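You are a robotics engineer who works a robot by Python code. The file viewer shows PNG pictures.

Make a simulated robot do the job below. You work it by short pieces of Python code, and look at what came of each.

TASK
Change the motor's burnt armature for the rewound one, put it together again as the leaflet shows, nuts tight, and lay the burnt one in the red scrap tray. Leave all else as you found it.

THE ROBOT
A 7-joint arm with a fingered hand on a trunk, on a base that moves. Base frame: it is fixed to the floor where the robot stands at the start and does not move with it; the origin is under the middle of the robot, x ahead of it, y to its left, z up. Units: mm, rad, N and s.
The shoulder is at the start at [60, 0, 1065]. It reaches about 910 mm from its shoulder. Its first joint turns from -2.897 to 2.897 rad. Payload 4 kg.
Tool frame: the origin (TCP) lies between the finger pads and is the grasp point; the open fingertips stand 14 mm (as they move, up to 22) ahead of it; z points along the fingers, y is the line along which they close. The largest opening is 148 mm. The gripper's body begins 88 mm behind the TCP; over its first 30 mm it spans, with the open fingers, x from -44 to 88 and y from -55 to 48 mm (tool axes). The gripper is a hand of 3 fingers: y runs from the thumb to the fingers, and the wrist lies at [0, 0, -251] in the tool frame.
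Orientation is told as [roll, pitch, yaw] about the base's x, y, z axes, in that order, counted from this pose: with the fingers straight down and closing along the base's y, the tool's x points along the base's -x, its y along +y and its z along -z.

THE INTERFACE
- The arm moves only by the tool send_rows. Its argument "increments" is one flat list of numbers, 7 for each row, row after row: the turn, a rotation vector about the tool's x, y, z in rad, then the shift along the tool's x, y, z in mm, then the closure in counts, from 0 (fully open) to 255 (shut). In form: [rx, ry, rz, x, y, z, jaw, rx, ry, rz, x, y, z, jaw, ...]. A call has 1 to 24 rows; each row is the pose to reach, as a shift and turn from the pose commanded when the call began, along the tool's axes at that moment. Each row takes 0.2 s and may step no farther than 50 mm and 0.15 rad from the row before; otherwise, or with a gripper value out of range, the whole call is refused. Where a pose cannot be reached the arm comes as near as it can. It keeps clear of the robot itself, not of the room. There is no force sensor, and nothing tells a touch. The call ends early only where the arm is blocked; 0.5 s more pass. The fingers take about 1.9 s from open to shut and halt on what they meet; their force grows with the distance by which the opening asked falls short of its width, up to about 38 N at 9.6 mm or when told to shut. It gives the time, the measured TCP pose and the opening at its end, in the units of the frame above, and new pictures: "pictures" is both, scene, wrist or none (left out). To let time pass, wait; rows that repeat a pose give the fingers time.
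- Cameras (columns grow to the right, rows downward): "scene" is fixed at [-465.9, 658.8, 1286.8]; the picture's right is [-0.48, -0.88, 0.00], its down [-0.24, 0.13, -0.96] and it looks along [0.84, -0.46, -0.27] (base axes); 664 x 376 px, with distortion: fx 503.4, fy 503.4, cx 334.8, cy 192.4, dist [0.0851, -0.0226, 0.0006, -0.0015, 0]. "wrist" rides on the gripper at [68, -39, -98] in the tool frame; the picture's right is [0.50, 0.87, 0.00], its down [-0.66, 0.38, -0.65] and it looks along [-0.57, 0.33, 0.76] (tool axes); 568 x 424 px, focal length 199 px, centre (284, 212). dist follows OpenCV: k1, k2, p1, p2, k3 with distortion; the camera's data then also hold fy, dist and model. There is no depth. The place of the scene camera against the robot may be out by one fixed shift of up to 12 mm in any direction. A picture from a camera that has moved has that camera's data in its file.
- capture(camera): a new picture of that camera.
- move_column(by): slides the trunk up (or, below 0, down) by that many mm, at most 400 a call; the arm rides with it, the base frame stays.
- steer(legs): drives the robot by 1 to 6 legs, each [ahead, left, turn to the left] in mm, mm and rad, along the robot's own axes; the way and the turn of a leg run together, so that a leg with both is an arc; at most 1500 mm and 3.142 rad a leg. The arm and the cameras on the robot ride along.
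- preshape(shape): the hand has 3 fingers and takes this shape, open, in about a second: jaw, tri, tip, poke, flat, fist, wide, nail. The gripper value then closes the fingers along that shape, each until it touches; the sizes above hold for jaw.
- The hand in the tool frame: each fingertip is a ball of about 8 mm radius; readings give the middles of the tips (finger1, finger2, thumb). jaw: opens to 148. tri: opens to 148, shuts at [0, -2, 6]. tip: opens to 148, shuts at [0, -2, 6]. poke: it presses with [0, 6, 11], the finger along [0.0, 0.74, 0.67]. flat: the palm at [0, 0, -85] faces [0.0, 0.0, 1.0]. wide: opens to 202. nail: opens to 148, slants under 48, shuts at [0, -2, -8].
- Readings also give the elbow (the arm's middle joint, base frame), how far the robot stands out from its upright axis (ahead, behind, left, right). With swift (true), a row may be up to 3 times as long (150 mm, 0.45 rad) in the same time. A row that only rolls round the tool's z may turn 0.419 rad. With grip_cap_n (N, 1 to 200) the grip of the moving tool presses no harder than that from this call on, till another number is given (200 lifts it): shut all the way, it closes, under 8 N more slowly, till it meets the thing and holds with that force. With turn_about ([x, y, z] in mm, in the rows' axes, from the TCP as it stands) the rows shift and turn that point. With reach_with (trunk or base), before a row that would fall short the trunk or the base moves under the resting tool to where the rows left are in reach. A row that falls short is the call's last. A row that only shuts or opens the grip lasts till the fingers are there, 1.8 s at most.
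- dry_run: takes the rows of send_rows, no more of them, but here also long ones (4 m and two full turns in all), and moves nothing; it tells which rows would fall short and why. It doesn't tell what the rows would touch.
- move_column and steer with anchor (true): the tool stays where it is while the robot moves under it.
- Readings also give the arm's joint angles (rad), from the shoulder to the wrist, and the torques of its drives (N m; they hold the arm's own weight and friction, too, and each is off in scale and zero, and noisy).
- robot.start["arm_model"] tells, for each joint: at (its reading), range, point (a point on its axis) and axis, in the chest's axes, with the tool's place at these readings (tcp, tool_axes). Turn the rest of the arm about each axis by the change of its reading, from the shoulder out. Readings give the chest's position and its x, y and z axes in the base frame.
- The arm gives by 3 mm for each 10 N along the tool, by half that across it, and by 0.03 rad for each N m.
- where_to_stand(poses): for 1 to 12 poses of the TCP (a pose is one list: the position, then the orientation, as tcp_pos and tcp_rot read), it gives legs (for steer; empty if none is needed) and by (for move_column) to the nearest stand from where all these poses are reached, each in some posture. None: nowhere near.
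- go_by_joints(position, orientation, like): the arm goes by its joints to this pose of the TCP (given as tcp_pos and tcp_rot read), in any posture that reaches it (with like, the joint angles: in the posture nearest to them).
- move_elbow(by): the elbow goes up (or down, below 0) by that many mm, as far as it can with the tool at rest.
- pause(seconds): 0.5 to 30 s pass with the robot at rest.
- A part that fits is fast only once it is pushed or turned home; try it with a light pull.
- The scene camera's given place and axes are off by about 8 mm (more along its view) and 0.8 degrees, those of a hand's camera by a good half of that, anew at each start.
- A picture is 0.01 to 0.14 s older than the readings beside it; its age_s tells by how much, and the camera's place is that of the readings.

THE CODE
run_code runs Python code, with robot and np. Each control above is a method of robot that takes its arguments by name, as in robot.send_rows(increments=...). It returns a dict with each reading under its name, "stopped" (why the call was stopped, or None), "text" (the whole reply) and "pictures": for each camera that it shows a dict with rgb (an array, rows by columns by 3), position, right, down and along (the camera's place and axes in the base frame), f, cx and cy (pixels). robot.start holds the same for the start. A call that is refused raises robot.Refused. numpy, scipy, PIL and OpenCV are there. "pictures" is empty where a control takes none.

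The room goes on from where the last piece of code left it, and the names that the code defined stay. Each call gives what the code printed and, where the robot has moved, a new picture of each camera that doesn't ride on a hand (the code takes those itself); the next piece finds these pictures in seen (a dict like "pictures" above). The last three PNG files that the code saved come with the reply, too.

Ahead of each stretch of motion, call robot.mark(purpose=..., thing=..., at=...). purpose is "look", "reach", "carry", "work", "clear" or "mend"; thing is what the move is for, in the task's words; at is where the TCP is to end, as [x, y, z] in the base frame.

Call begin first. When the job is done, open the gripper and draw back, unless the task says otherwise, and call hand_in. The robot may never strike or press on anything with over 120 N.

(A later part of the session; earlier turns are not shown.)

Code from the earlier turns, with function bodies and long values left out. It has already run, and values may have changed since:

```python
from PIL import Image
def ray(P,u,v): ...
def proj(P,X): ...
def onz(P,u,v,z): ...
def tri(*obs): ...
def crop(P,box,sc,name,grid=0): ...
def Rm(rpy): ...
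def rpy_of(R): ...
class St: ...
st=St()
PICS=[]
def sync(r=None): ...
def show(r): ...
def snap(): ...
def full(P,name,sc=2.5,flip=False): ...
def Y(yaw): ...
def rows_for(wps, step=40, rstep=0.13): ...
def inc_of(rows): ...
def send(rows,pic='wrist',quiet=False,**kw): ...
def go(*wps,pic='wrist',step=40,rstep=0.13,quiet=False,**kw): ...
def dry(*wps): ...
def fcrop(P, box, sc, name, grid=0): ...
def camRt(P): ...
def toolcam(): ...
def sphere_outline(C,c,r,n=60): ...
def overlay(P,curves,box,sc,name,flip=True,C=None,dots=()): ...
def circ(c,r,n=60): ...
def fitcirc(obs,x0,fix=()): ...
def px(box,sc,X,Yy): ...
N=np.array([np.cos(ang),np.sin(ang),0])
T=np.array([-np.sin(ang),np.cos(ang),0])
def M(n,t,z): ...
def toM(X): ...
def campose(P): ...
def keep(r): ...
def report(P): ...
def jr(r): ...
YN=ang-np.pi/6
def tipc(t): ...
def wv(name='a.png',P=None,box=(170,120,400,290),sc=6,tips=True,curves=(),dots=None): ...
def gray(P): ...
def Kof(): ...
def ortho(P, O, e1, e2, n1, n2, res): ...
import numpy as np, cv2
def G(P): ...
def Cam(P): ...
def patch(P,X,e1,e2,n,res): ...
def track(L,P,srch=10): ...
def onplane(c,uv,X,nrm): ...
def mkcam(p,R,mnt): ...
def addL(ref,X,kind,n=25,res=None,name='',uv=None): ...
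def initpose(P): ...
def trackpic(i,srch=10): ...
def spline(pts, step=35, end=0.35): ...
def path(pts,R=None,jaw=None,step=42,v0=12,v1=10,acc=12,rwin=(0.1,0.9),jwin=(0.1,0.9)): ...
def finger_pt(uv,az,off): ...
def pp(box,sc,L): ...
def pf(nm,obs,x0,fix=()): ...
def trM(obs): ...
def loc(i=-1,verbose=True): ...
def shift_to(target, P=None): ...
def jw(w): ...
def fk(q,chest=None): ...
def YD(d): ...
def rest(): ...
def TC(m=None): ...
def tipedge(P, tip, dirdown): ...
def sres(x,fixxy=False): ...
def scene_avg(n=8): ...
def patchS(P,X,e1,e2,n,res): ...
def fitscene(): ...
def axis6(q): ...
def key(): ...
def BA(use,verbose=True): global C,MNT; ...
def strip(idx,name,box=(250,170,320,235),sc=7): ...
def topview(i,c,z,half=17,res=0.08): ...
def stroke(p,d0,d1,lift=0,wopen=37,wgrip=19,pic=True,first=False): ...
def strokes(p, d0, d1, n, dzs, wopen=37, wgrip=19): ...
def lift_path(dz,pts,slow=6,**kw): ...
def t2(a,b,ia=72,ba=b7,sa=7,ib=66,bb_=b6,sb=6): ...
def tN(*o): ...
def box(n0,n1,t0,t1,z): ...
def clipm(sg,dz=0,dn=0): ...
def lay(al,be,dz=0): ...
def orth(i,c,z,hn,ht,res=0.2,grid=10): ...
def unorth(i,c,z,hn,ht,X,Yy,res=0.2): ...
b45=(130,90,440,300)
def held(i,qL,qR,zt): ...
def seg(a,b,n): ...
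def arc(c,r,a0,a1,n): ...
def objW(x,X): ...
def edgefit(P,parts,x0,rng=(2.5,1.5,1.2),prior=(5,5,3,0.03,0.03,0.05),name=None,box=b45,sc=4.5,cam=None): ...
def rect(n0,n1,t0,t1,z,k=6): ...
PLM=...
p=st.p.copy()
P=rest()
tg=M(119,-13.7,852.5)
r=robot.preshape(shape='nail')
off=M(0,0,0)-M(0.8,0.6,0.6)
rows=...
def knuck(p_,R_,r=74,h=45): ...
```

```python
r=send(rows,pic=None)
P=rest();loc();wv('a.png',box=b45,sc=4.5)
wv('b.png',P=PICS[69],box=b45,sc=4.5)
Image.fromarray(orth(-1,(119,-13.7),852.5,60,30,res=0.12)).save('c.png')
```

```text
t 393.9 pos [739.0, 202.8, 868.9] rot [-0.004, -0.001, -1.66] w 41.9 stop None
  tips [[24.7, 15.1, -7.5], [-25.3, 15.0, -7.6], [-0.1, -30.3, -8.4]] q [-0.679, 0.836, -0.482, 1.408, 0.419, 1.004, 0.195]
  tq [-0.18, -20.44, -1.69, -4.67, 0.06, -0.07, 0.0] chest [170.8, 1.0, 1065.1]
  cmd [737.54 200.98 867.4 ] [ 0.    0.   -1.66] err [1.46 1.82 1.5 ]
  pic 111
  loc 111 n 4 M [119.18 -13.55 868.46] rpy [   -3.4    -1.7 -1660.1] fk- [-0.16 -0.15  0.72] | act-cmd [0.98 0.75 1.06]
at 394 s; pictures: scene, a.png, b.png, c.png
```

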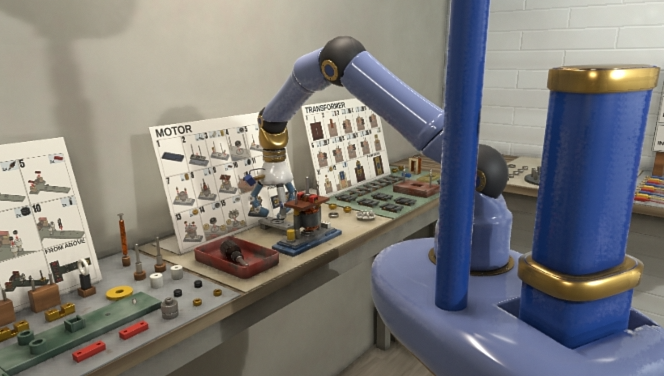

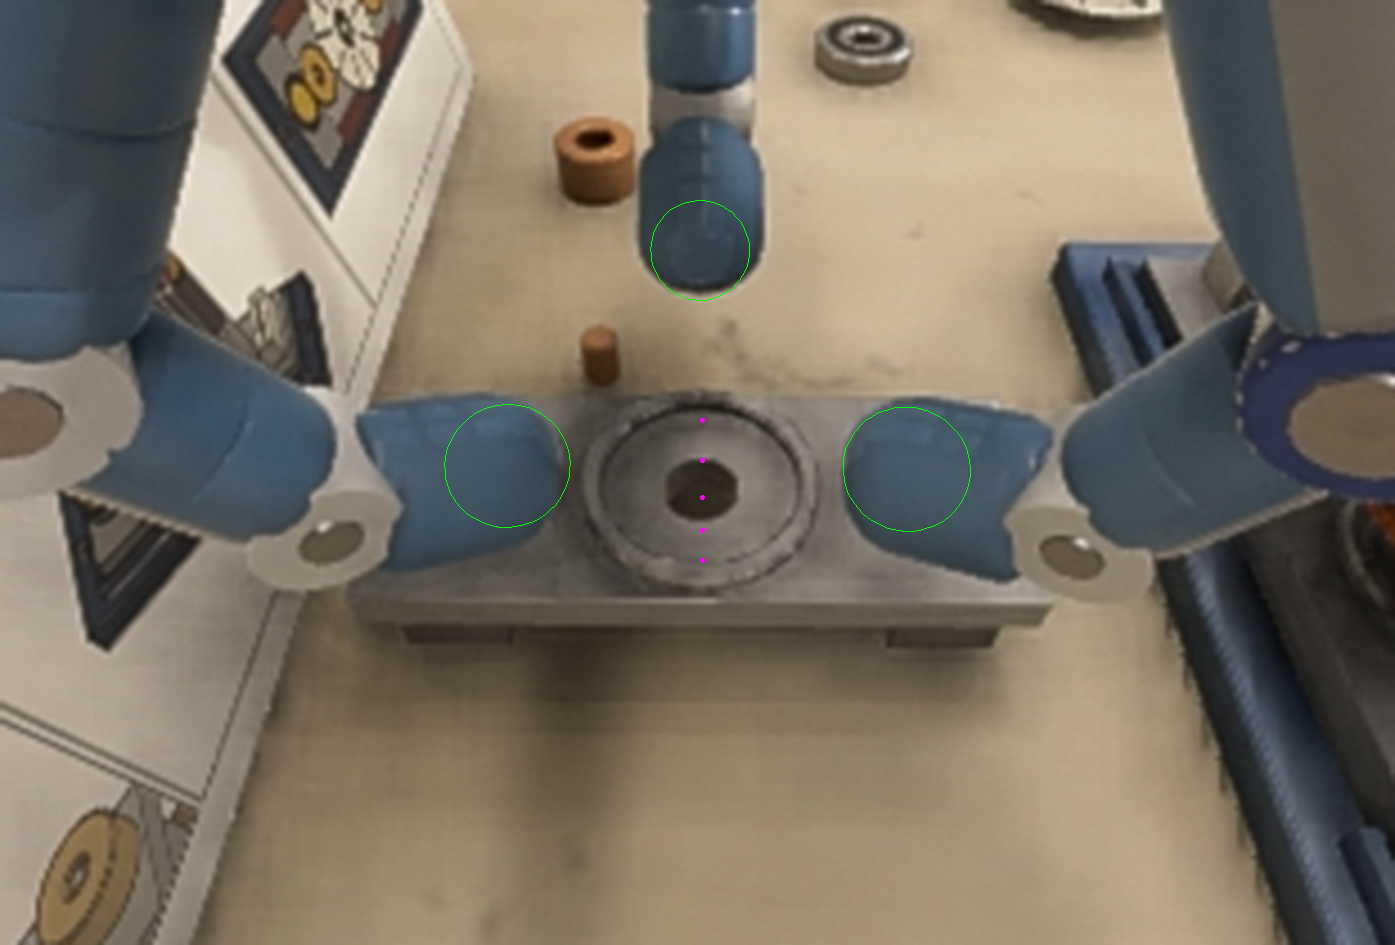

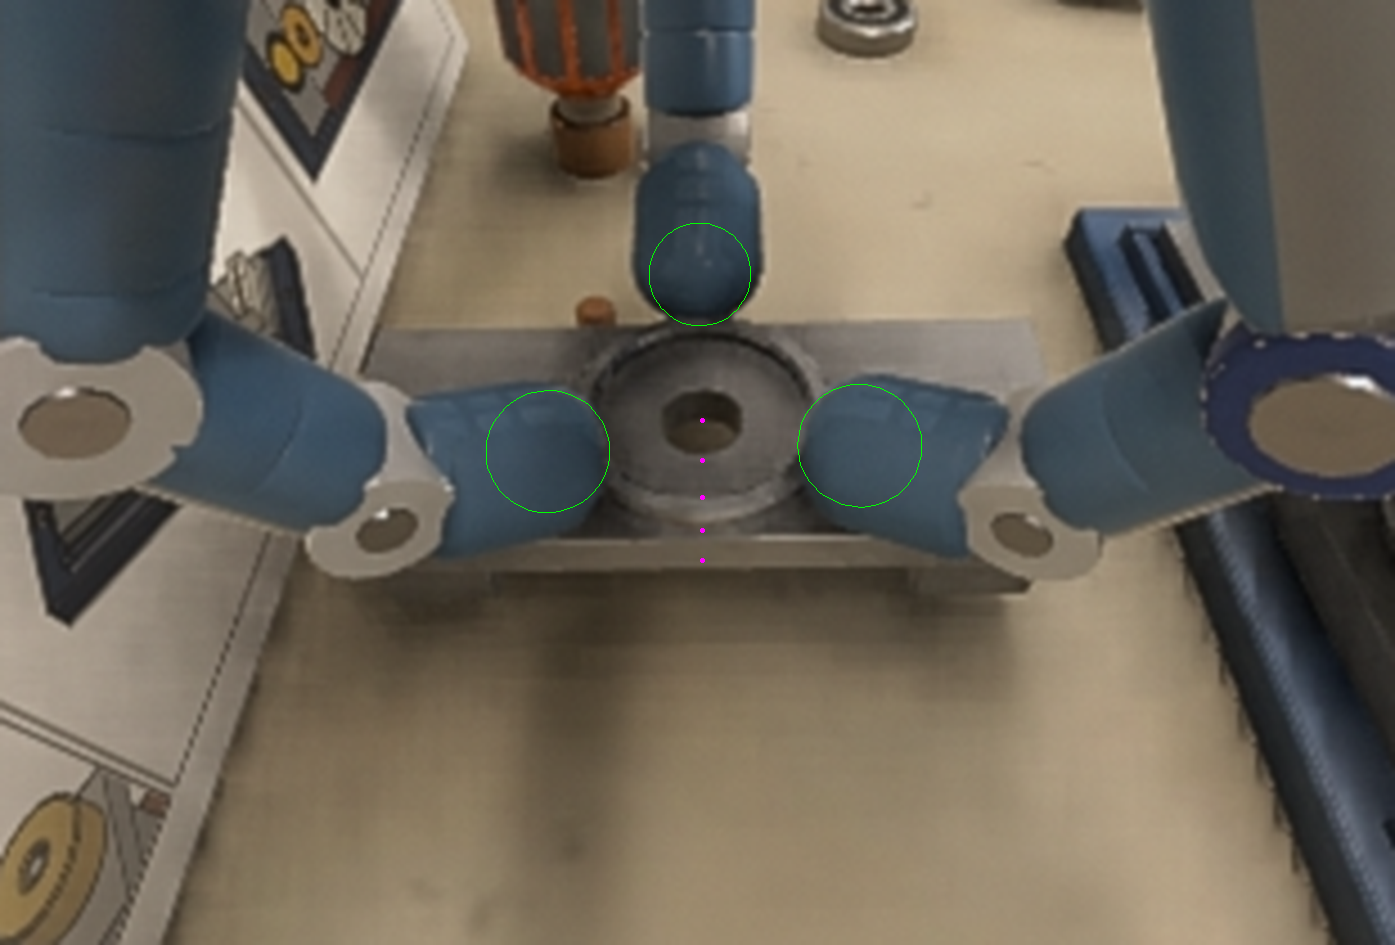

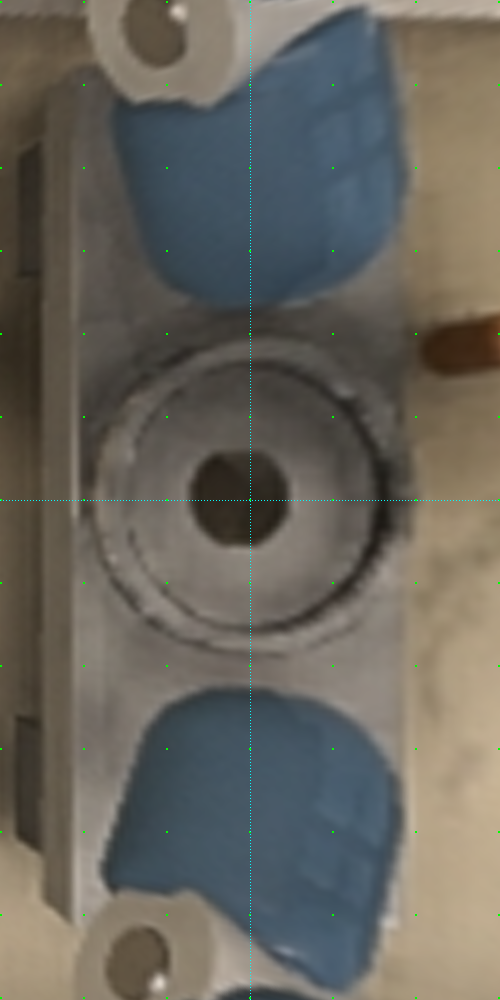

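```python
tg=M(119.2,-13.4,850.8)
p=shift_to(tg)
r=go((p+[0,0,5],None,None,13),(p,None,None,5),pic=None)
P=rest();loc()
r=go((None,None,jw(26)),(None,None,None),(None,None,None),(None,None,None),pic=None,grip_cap_n=10)
P=rest();loc();wv('a.png',box=b45,sc=4.5)
```

```text
t 394.7 pos [738.6, 202.8, 851.4] rot [-0.003, 0.0, -1.66] w 41.9 stop None
  tips [[24.7, 15.1, -7.5], [-25.3, 15.0, -7.6], [-0.1, -30.3, -8.4]] q [-0.674, 0.864, -0.468, 1.415, 0.428, 0.969, 0.19]
  tq [0.34, -19.43, -1.77, -4.79, 0.06, -0.07, 0.02] chest [170.8, 0.9, 1065.1]
  cmd [737.49 201.13 849.74] [ 0.    0.   -1.66] err [1.11 1.67 1.66]
  pic 112
  loc 112 n 2 M [119.52 -12.36 850.72] rpy [   -3.5    -2.1 -1659.1] fk- [-0.38  0.19  0.26] | act-cmd [1.3  1.78 0.98]
t 396.4 pos [738.8, 202.9, 850.9] rot [-0.004, -0.001, -1.66] w 32.8 stop None
  tips [[19.9, 10.6, -9.4], [-21.3, 12.8, -8.6], [0.1, -24.6, -9.8]] q [-0.672, 0.864, -0.468, 1.414, 0.428, 0.969, 0.19]
  tq [0.12, -20.04, -1.91, -4.45, 0.03, 0.03, -0.03] chest [170.9, 1.0, 1065.1]
  cmd [737.49 201.13 849.74] [ 0.    0.   -1.66] err [1.31 1.77 1.16]
  pic 113
  loc 113 n 1 M [119.87 -12.51 850.37] rpy [   -3.7    -2.2 -1659.6] fk- [-0.37 -0.69  0.87] | act-cmd [1.65 1.63 0.63]
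at 396 s; pictures: scene, a.png
```

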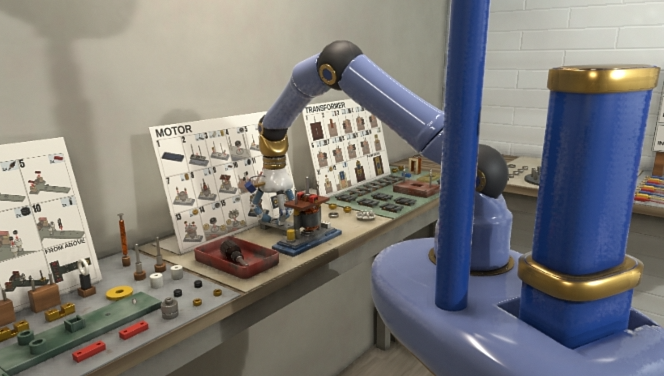

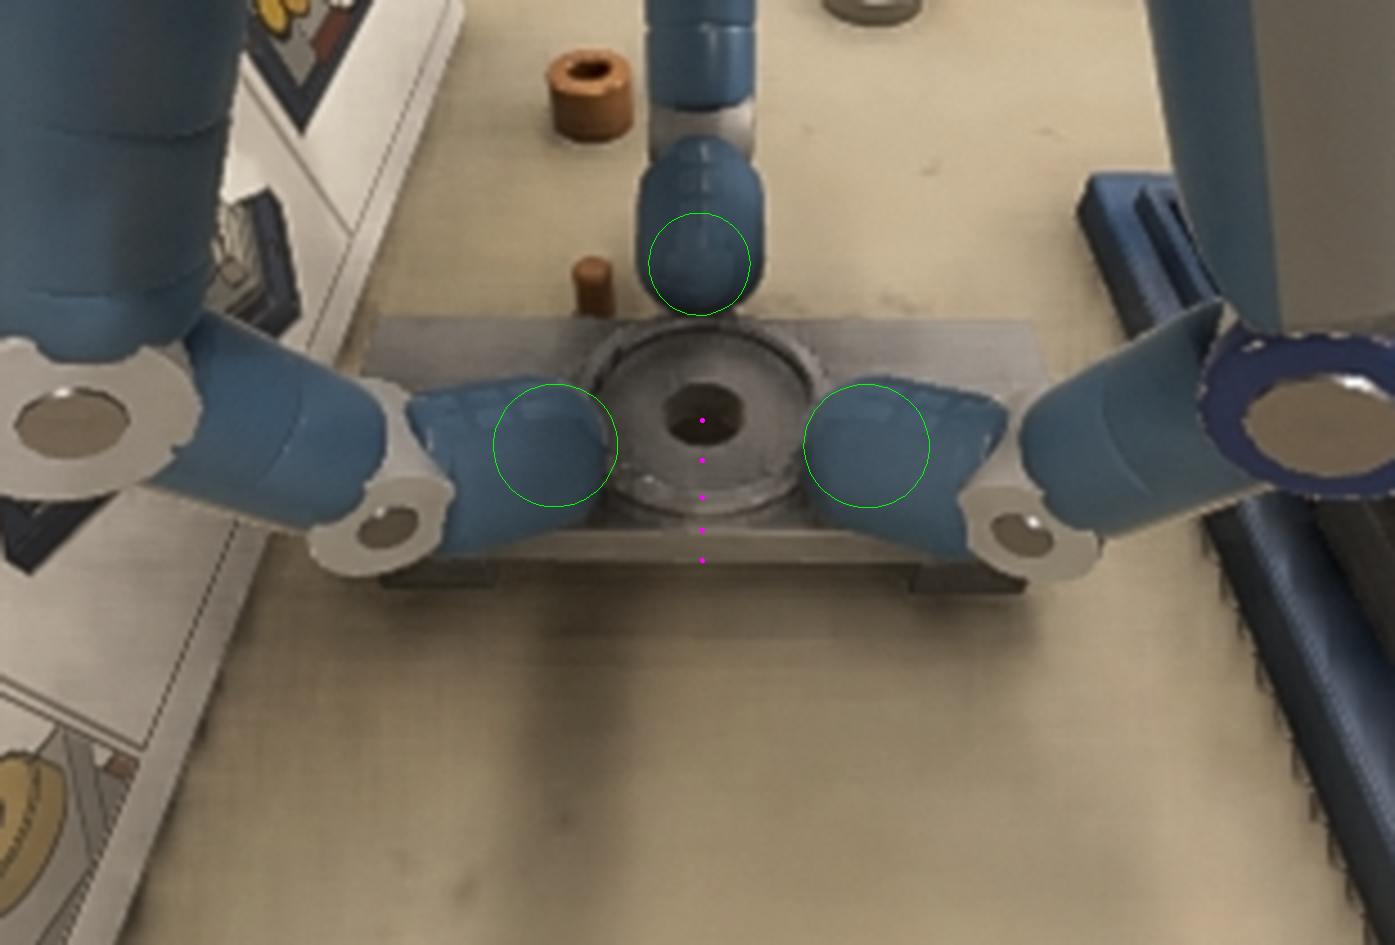

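```python
robot.mark(purpose='carry',thing='bridge',at=list(map(float,M(0,0,961.5))))
off=M(0,0,0)-M(1.3,1.2,0.5)
rows=lift_path(10,[M(119,-13.5,935),M(111,-10,992),M(72,-4,1019),M(22,0,1019)+off,M(0,0,1012)+off],slow=5,R=YD(0),step=35,v0=8,v1=5,acc=5,rwin=(0.2,0.8))
for p_,R_,j_ in rows: print(toM(p_).round(0),np.degrees(rpy_of(R_)[2]-YN).round(0),end=';')
r=send(rows,pic=None)
P=rest();loc();wv('a.png',box=b45,sc=4.5)
wv('b.png',P=PICS[67],box=b45,sc=4.5)
```

```text
[118. -14. 855.] -90.0;[118. -14. 860.] -90.0;[118. -14. 870.] -90.0;[118. -14. 882.] -90.0;[119. -14. 894.] -90.0;[119. -14. 907.] -90.0;[118. -14. 919.] -84.0;[118. -13. 931.] -77.0;[117. -13. 944.] -70.0;[116. -12. 956.] -62.0;[114. -11. 968.] -55.0;[111. -11. 980.] -48.0;[106.  -9. 991.] -40.0;[  98.   -8. 1000.] -33.0;[  88.   -6. 1008.] -25.0;[  77.   -5. 1013.] -18.0;[  65.   -4. 1017.] -11.0;[  53.   -3. 1019.] -3.0;[  41.   -2. 1019.] -0.0;[  29.   -2. 1018.] -0.0;[  16.   -1. 1017.] -0.0;[   5.   -1. 1014.] -0.0;[  -1.   -1. 1012.] -0.0;t 401.4 pos [624.3, 164.3, 1011.9] rot [-0.004, -0.001, -0.099] w 32.9 stop None
  tips [[19.9, 10.6, -9.4], [-21.3, 12.8, -8.6], [0.1, -24.6, -9.8]] q [-0.567, 0.272, -0.201, 1.784, 0.056, 1.093, -1.126]
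  tq [0.12, -13.21, -0.34, -5.93, -0.02, 0.13, 0.01] chest [170.9, -0.1, 1064.4]
  cmd [ 623.5   162.95 1011.5 ] [ 0.    0.   -0.09] err [0.8  1.35 0.4 ]
  pic 114
  loc 114 n 28 M [   0.69   -0.29 1011.82] rpy [ -4.   -1.  -98.2] fk- [-0.5   0.39 -0.57] | act-cmd [1.99 0.91 0.32]
at 401 s; pictures: scene, a.png, b.png
```

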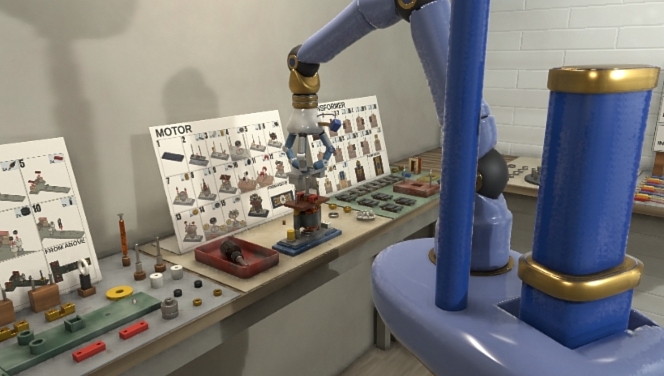

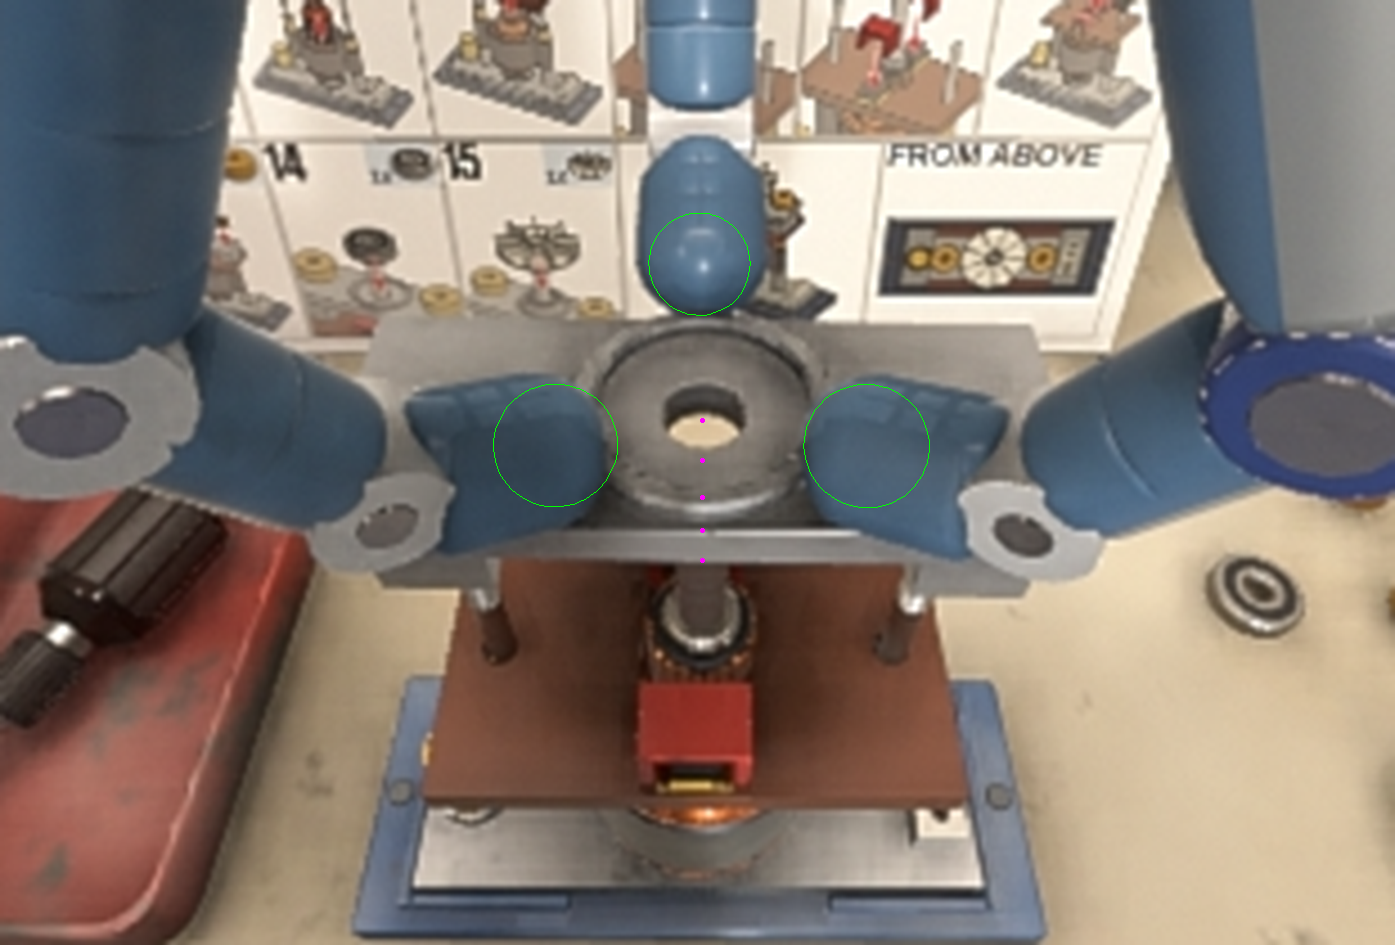

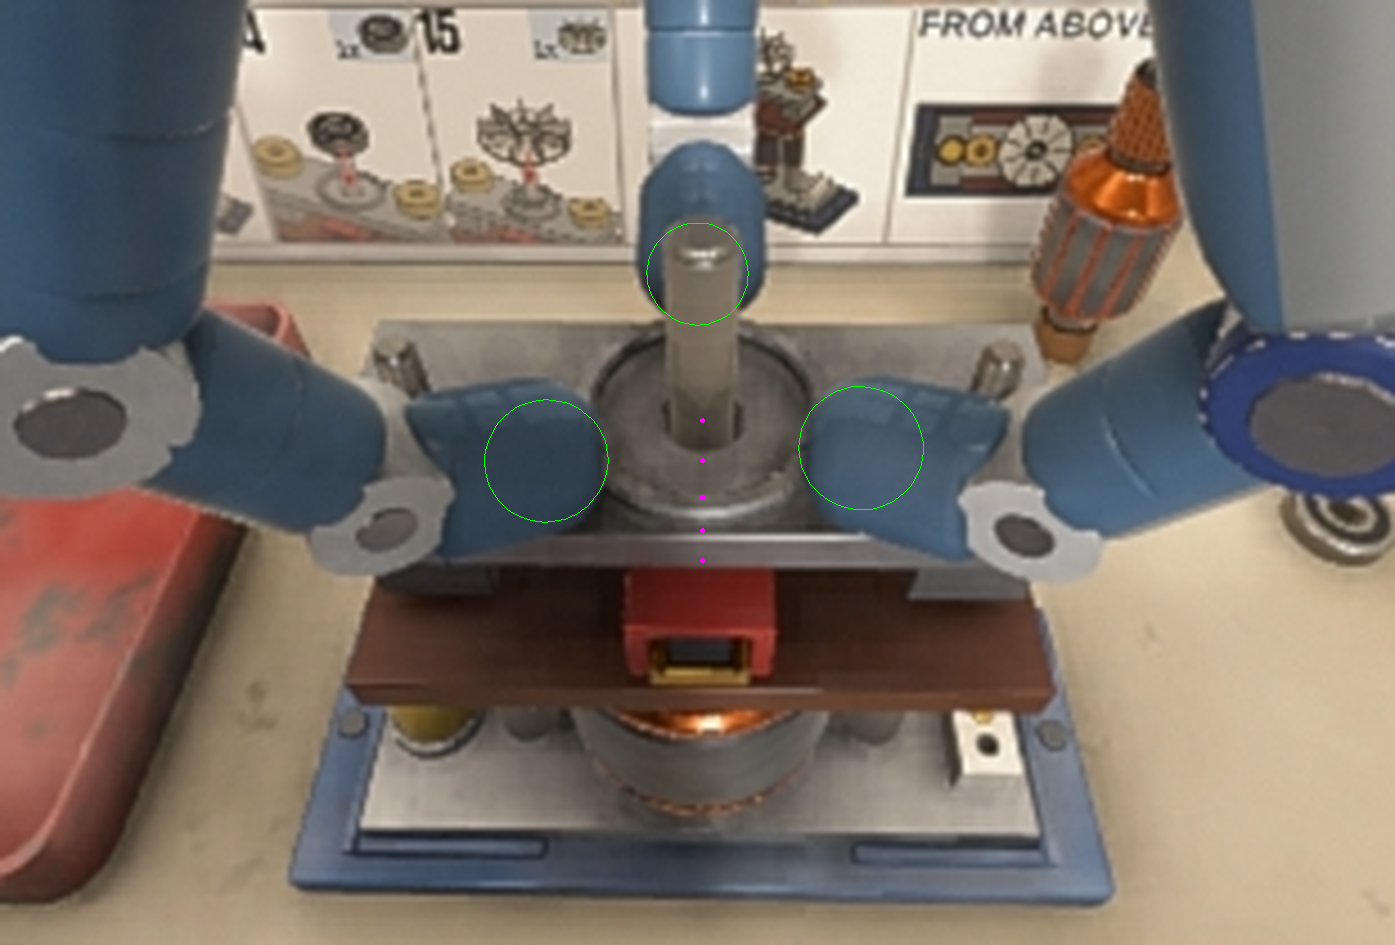

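```python
Pq=PICS[67];cq=Pq['cam']
def onn(cam,u,v,n):
    o,d=ray(cam,u,v);return o+d*((M(n,0,0)-o)@N)/(d@N)
for nm,q,z in [('farL',(380,322),961.7),('farR',(1030,326),961.7),('near',(620,535),961.7),('near',(800,536),961.7),('holeL',(663,420),961.7),('holeR',(741,420),961.7),('holeN',(702,450),961.7),('legL in',(492,594),937.5),('legL out',(385,592),937.5),('legR in',(910,597),937.5),('legR out',(1027,598),937.5)]:
    print(nm,toM(onz(cq,*px(b45,4.5,*q),z)))
print(toM(onn(cq,*px(b45,4.5,700,567),-20)))
overlay(PICS[114],[],(190,140,380,250),7.3,'a.png',C=PICS[114]['cam'])
overlay(PICS[67],[],(190,140,380,250),7.3,'b.png',C=cq)
```

```text
farL [ 20.77  52.06 961.7 ]
farR [ 20.18 -52.91 961.7 ]
near [-19.23  10.71 961.7 ]
near [-19.31 -13.13 961.7 ]
holeL [  0.45   5.62 961.7 ]
holeR [  0.48  -5.83 961.7 ]
holeN [ -5.06  -0.12 961.7 ]
legL in [-14.93  32.63 937.5 ]
legL out [-14.64  49.42 937.5 ]
legR in [-15.25 -32.55 937.5 ]
legR out [-15.37 -50.74 937.5 ]
[-20.     0.11 954.75]
at 401 s; pictures: a.png, b.png
```

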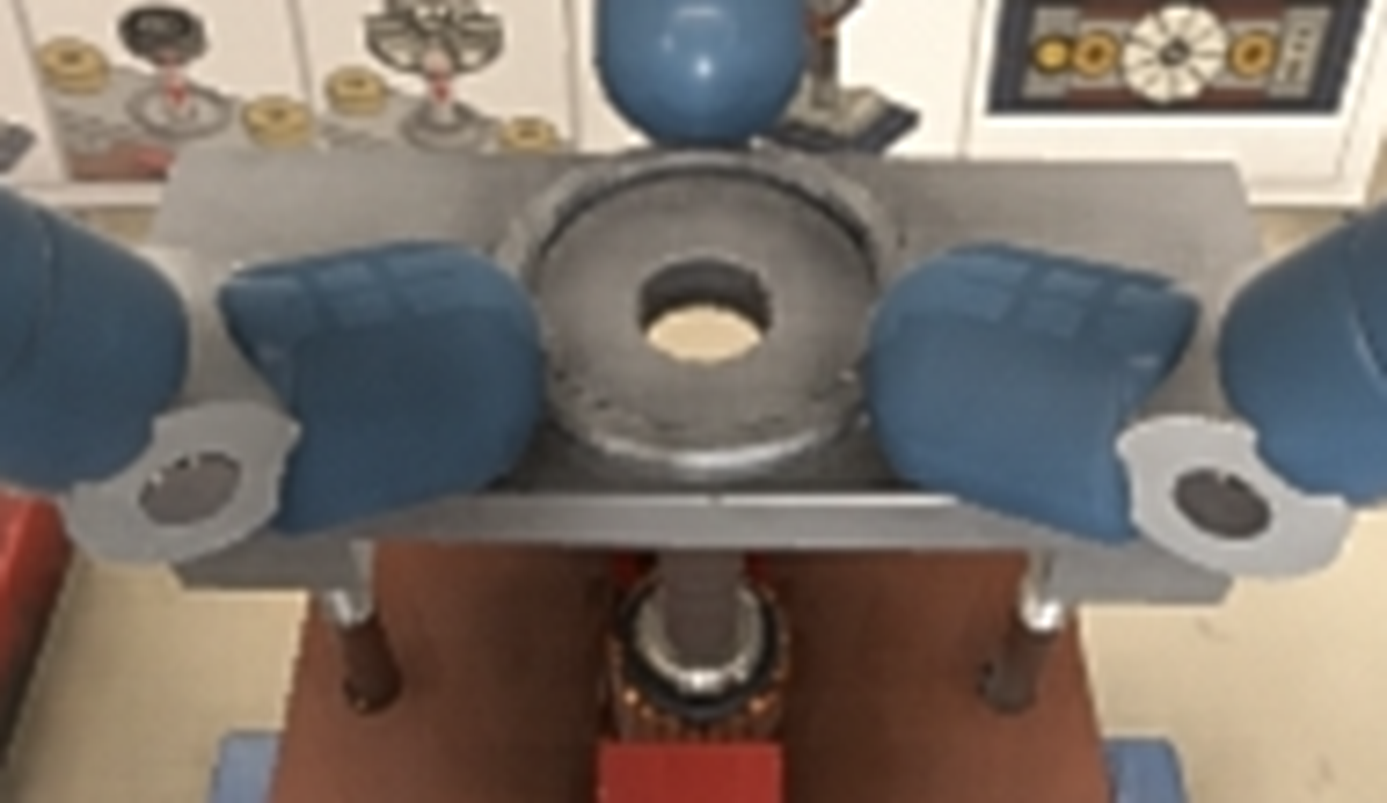

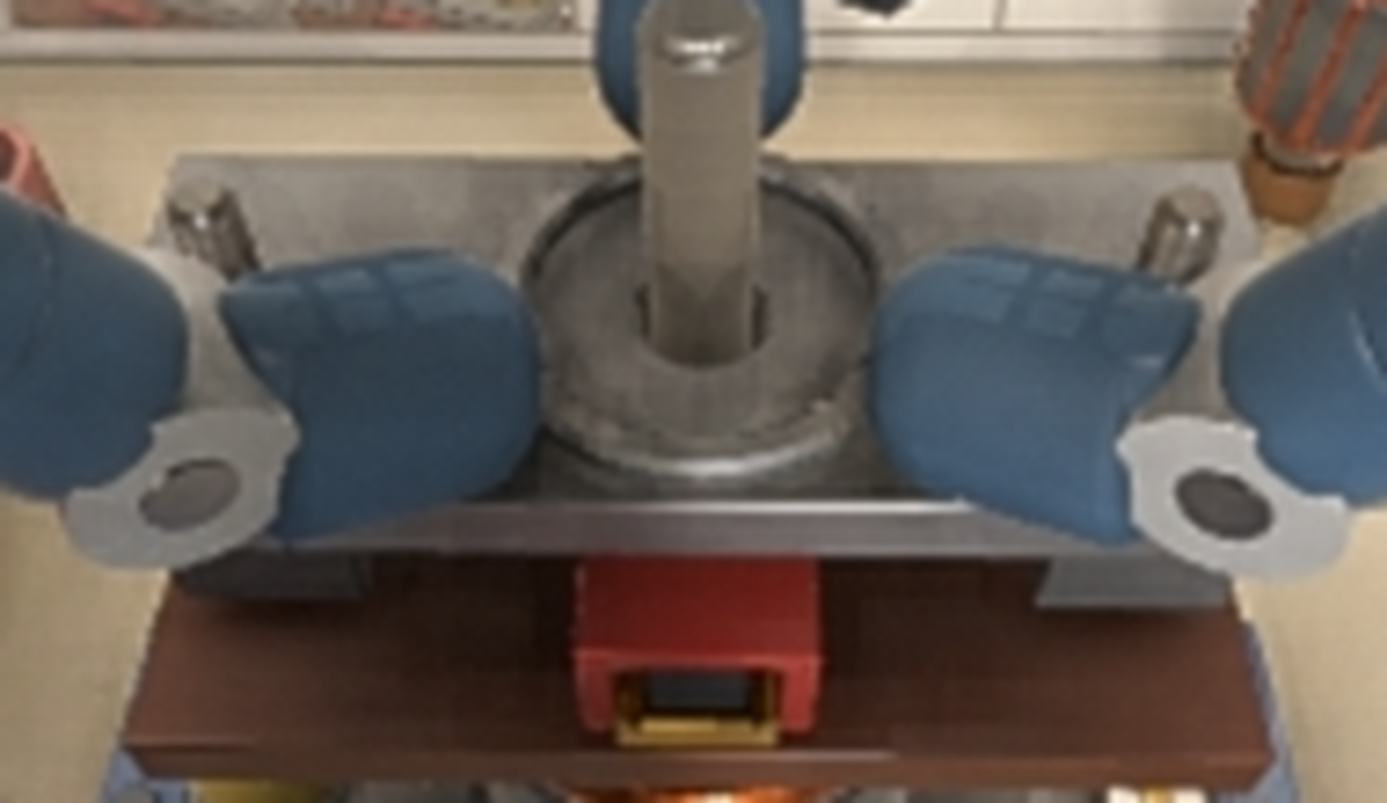

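```python
hw=19.85;hl=52.4
BRM=[seg((hw,hl,0),(hw,20,0),14),seg((hw,-20,0),(hw,-hl,0),14),seg((-hw,24,0),(-hw,-26,0),20),seg((-hw,28,-7.2),(-hw,-30,-7.2),20),
     seg((hw,hl,0),(8,hl,0),8),seg((hw,-hl,0),(4,-hl,0),8),arc((0,0,0),5.75,80,280,16),
     seg((-15.5,50,-24.2),(-15.5,36,-24.2),8),seg((-15.5,-50,-24.2),(-15.5,-36,-24.2),8),seg((-15.5,-50.4,-24.2),(-15.5,-50.4,-19),4),seg((-15.5,50.4,-24.2),(-15.5,50.4,-19),4)]
bb_=(190,140,380,250)
y67=edgefit(PICS[67],BRM,[0.4,-0.2,961.7,0,0,0],rng=(1.5,1.0,1.0),name='b.png',box=bb_,sc=7.3)
y114=edgefit(PICS[114],BRM,[0.8,-0.6,1013,0,0,-0.015],rng=(1.5,1.0,1.0),name='a.png',box=bb_,sc=7.3)
y68=edgefit(PICS[68],BRM,[0.6,-0.2,967.7,0,0,0],rng=(1.5,1.0,1.0))
for y in (y67,y68,y114): print(toM(objW(y,[0,40.95,-24.2])[0]),toM(objW(y,[0,-40.95,-24.2])[0]))
```

```text
pose [ -0.21  -0.35 962.56] rot deg [-0.01 -0.46 -0.53] n 112 rms 0.38 sd [0.1  0.09 0.14] [0.16 0.2  0.13]
  pose [   0.33   -0.53 1013.24] rot deg [ 0.31  0.21 -1.02] n 110 rms 0.37 sd [0.09 0.09 0.13] [0.17 0.18 0.13]
  pose [ -0.12  -0.54 968.93] rot deg [ 0.63 -0.07 -0.69] n 105 rms 0.34 sd [0.1  0.09 0.14] [0.17 0.2  0.13]
[  0.37  40.59 938.36] [ -0.39 -41.31 938.37]
[  0.41  40.67 945.18] [ -0.58 -41.22 944.28]
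[  0.97  40.54 989.26] [ -0.49 -41.34 988.82]
at 401 s; pictures: b.png, a.png
```

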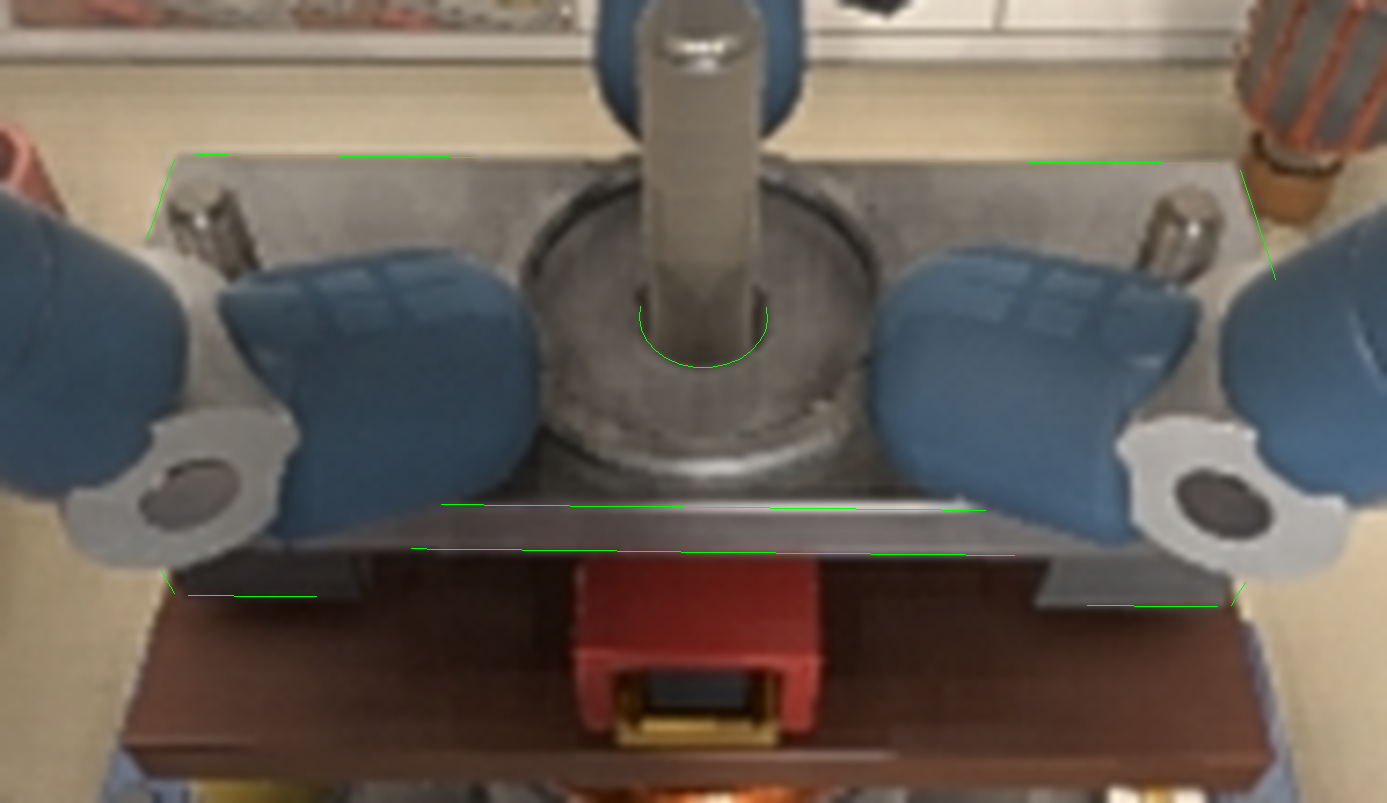

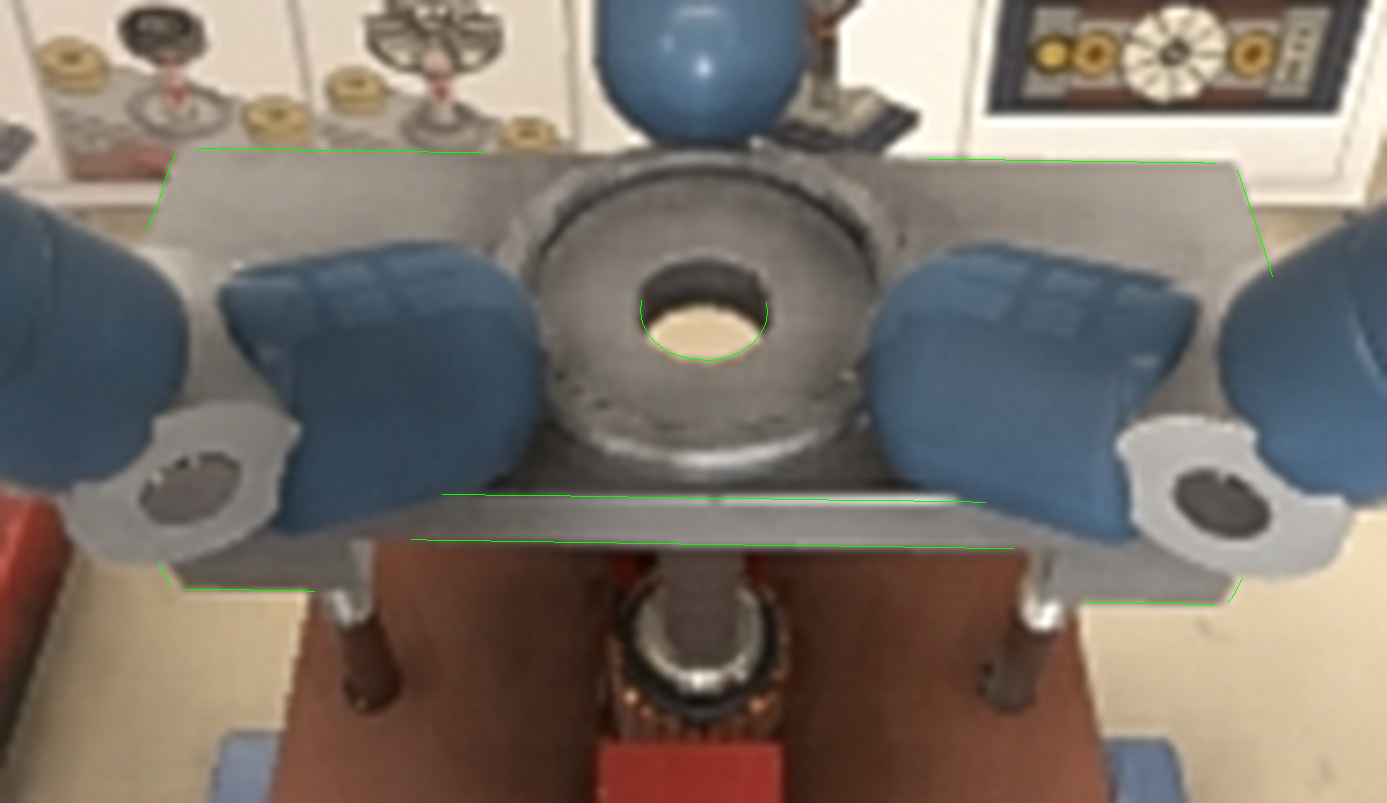

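```python
p=st.p-0.3*N+0.3*T
r=go((p+[0,0,-7],YD(0.6),None,4),pic=None)
P=rest();loc();zz=toM(P['bp'])[2]
y=edgefit(P,BRM,[0.0,-0.3,zz+1.4,0,0,-0.009],rng=(1.5,1.0,1.0),name='a.png',box=bb_,sc=7.3)
print(toM(objW(y,[0,40.95,-24.2])[0]),toM(objW(y,[0,-40.95,-24.2])[0]))
```

```text
t 402.1 pos [623.8, 163.3, 1004.9] rot [-0.005, 0.0, -0.078] w 32.6 stop None
  tips [[18.9, 11.0, -7.2], [-20.1, 11.3, -9.6], [0.1, -24.6, -9.8]] q [-0.562, 0.278, -0.197, 1.796, 0.056, 1.075, -1.147]
  tq [0.14, -13.47, -0.32, -5.79, -0.01, 0.04, 0.05] chest [171.1, -0.0, 1064.4]
  cmd [ 623.1  163.1 1004.5] [ 0.    0.   -0.08] err [0.7 0.2 0.4]
  pic 115
  loc 115 n 26 M [  -0.65   -0.82 1004.99] rpy [ -4.9   0.3 -79.1] fk- [0.52 0.13 0.03] | act-cmd [0.95 0.08 0.49]
  pose [  -0.76   -1.02 1006.13] rot deg [-0.15  0.31 -0.02] n 111 rms 0.4 sd [0.09 0.1  0.13] [0.17 0.18 0.14]
[ -0.87  39.87 981.82] [ -0.91 -42.03 982.03]
at 402 s; pictures: scene, a.png
```

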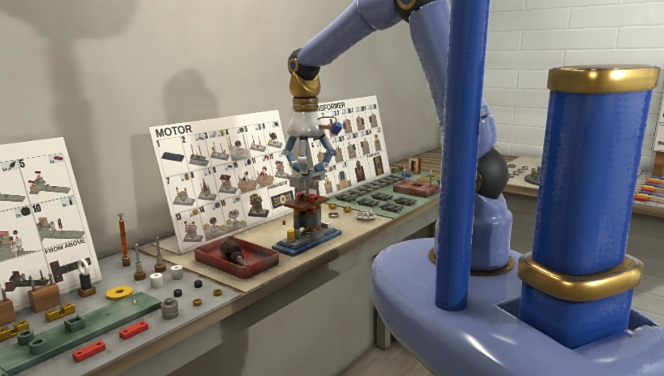

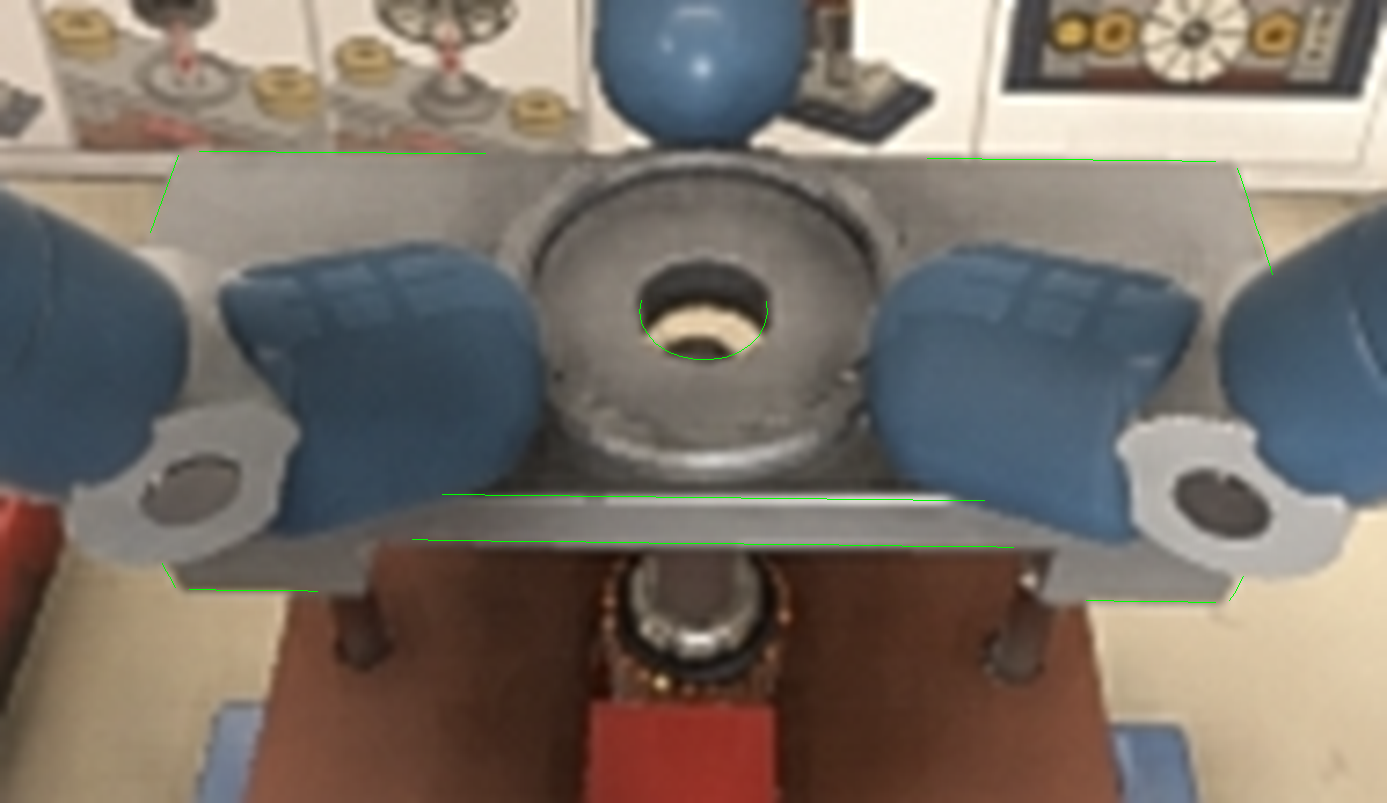

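```python
p=st.p+0.7*N+0.7*T
r=go((p+[0,0,-1.5],YD(0.45),None,4),(p+[0,0,-7.5],None,None,2),pic=None)
P=rest();loc();zz=toM(P['bp'])[2]
y=edgefit(P,BRM,[0.0,-0.3,zz+1.4,0,0,-0.005],rng=(2,1.0,1.0),name='a.png',box=bb_,sc=7.3)
print(toM(objW(y,[0,40.95,-24.2])[0]),toM(objW(y,[0,-40.95,-24.2])[0]))
```

```text
t 403.4 pos [623.4, 164.1, 998.1] rot [-0.005, 0.0, -0.08] w 25.1 stop None
  tips [[12.1, 7.3, -11.1], [-12.4, 6.9, -12.5], [0.1, -17.7, -10.9]] q [-0.562, 0.286, -0.195, 1.808, 0.058, 1.056, -1.145]
  tq [-0.08, -12.75, -0.2, -5.37, -0.04, 0.08, 0.04] chest [171.0, -0.1, 1064.4]
  cmd [623.44 164.03 997.  ] [ 0.    0.   -0.09] err [-0.04  0.07  1.1 ]
  pic 116
  loc 116 n 24 M [ -0.46   0.17 998.21] rpy [ -4.2   0.5 -79.7] fk- [ 0.14  0.02 -0.2 ] | act-cmd [0.44 0.37 1.21]
  pose [  0.26   0.7  999.1 ] rot deg [ 0.76  0.27 -1.37] n 73 rms 0.45 sd [0.17 0.11 0.22] [0.23 0.25 0.23]
[  1.13  41.96 975.44] [ -0.83 -39.91 974.36]
at 403 s; pictures: scene, a.png
```

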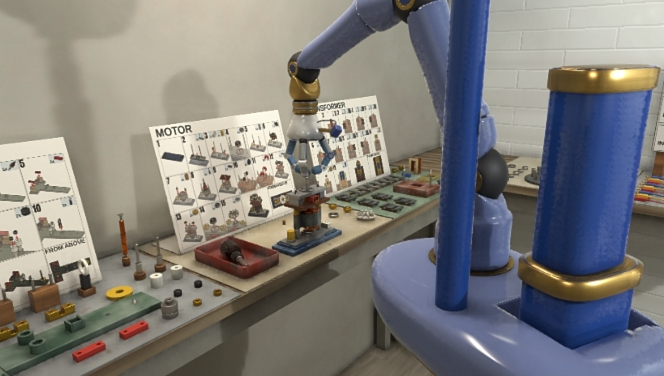

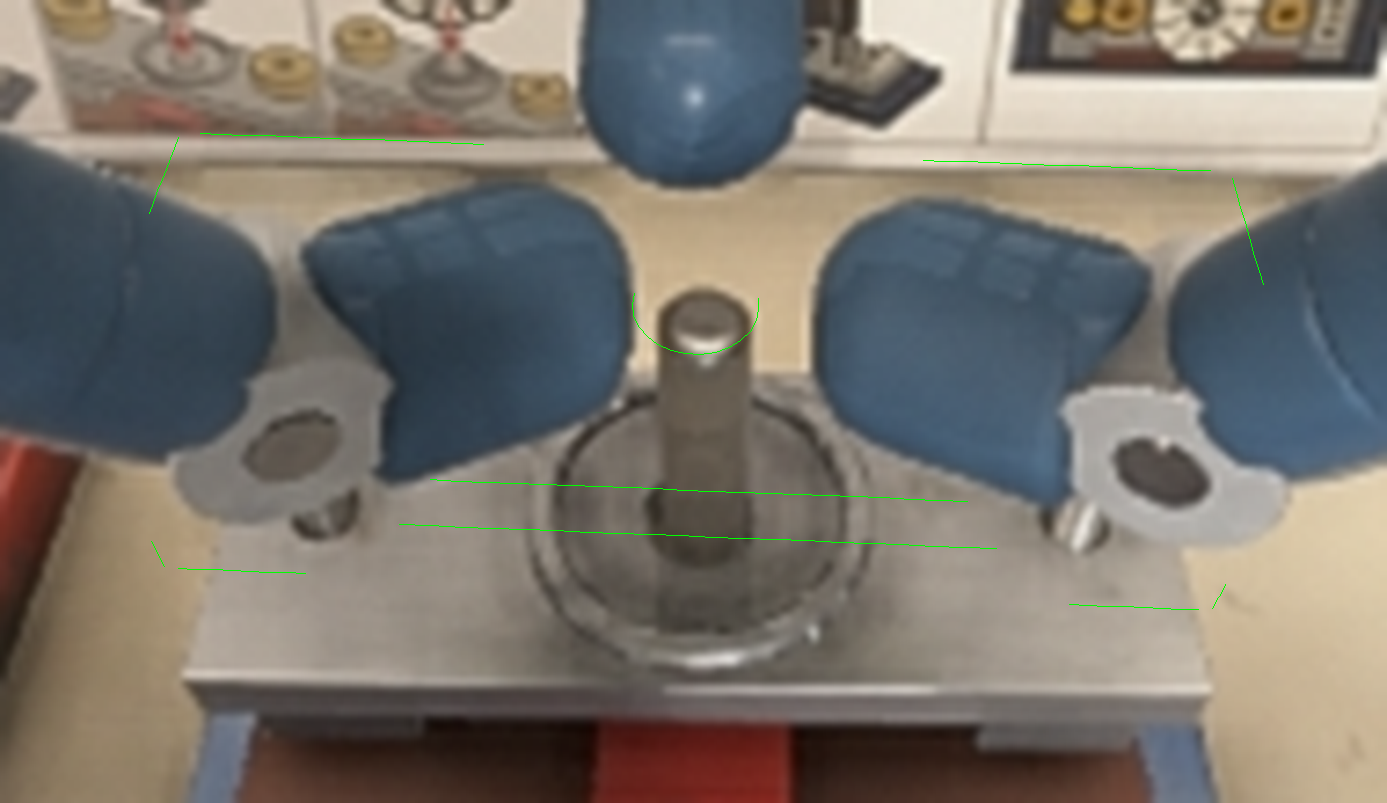

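```python
BRM2=[seg((hw,12,0),(hw,-14,0),6),seg((-hw,hl,0),(-hw,-hl,0),30),seg((-hw,hl,-7.2),(-hw,-hl,-7.2),30),
     seg((-hw,hl,0),(-4,hl,0),10),seg((-hw,-hl,0),(-4,-hl,0),10),
     seg((-15.5,50,-24.2),(-15.5,36,-24.2),8),seg((-15.5,-50,-24.2),(-15.5,-36,-24.2),8)]
y=edgefit(PICS[116],BRM2,[0,-0.3,962.5,0,0,-0.005],rng=(2,1.0,1.0),name='a.png',box=(200,90,370,230),sc=8)
y=edgefit(PICS[66],BRM2,[0,-0.3,962.5,0,0,-0.005],rng=(2,1.0,1.0),name='b.png',box=(200,90,370,230),sc=8)
S=scene_avg(12);crop(S,(275,160,345,240),12,'c.png')
```

```text
pose [  0.29   1.12 962.05] rot deg [-3.52 -0.38 -1.62] n 97 rms 0.32 sd [0.15 0.38 0.33] [1.5  0.19 0.66]
  pose [ -0.    -0.6  962.02] rot deg [-0.06 -0.5  -0.42] n 87 rms 0.39 sd [0.17 0.41 0.32] [1.3  0.19 0.65]
at 403 s; pictures: a.png, b.png, c.png
```

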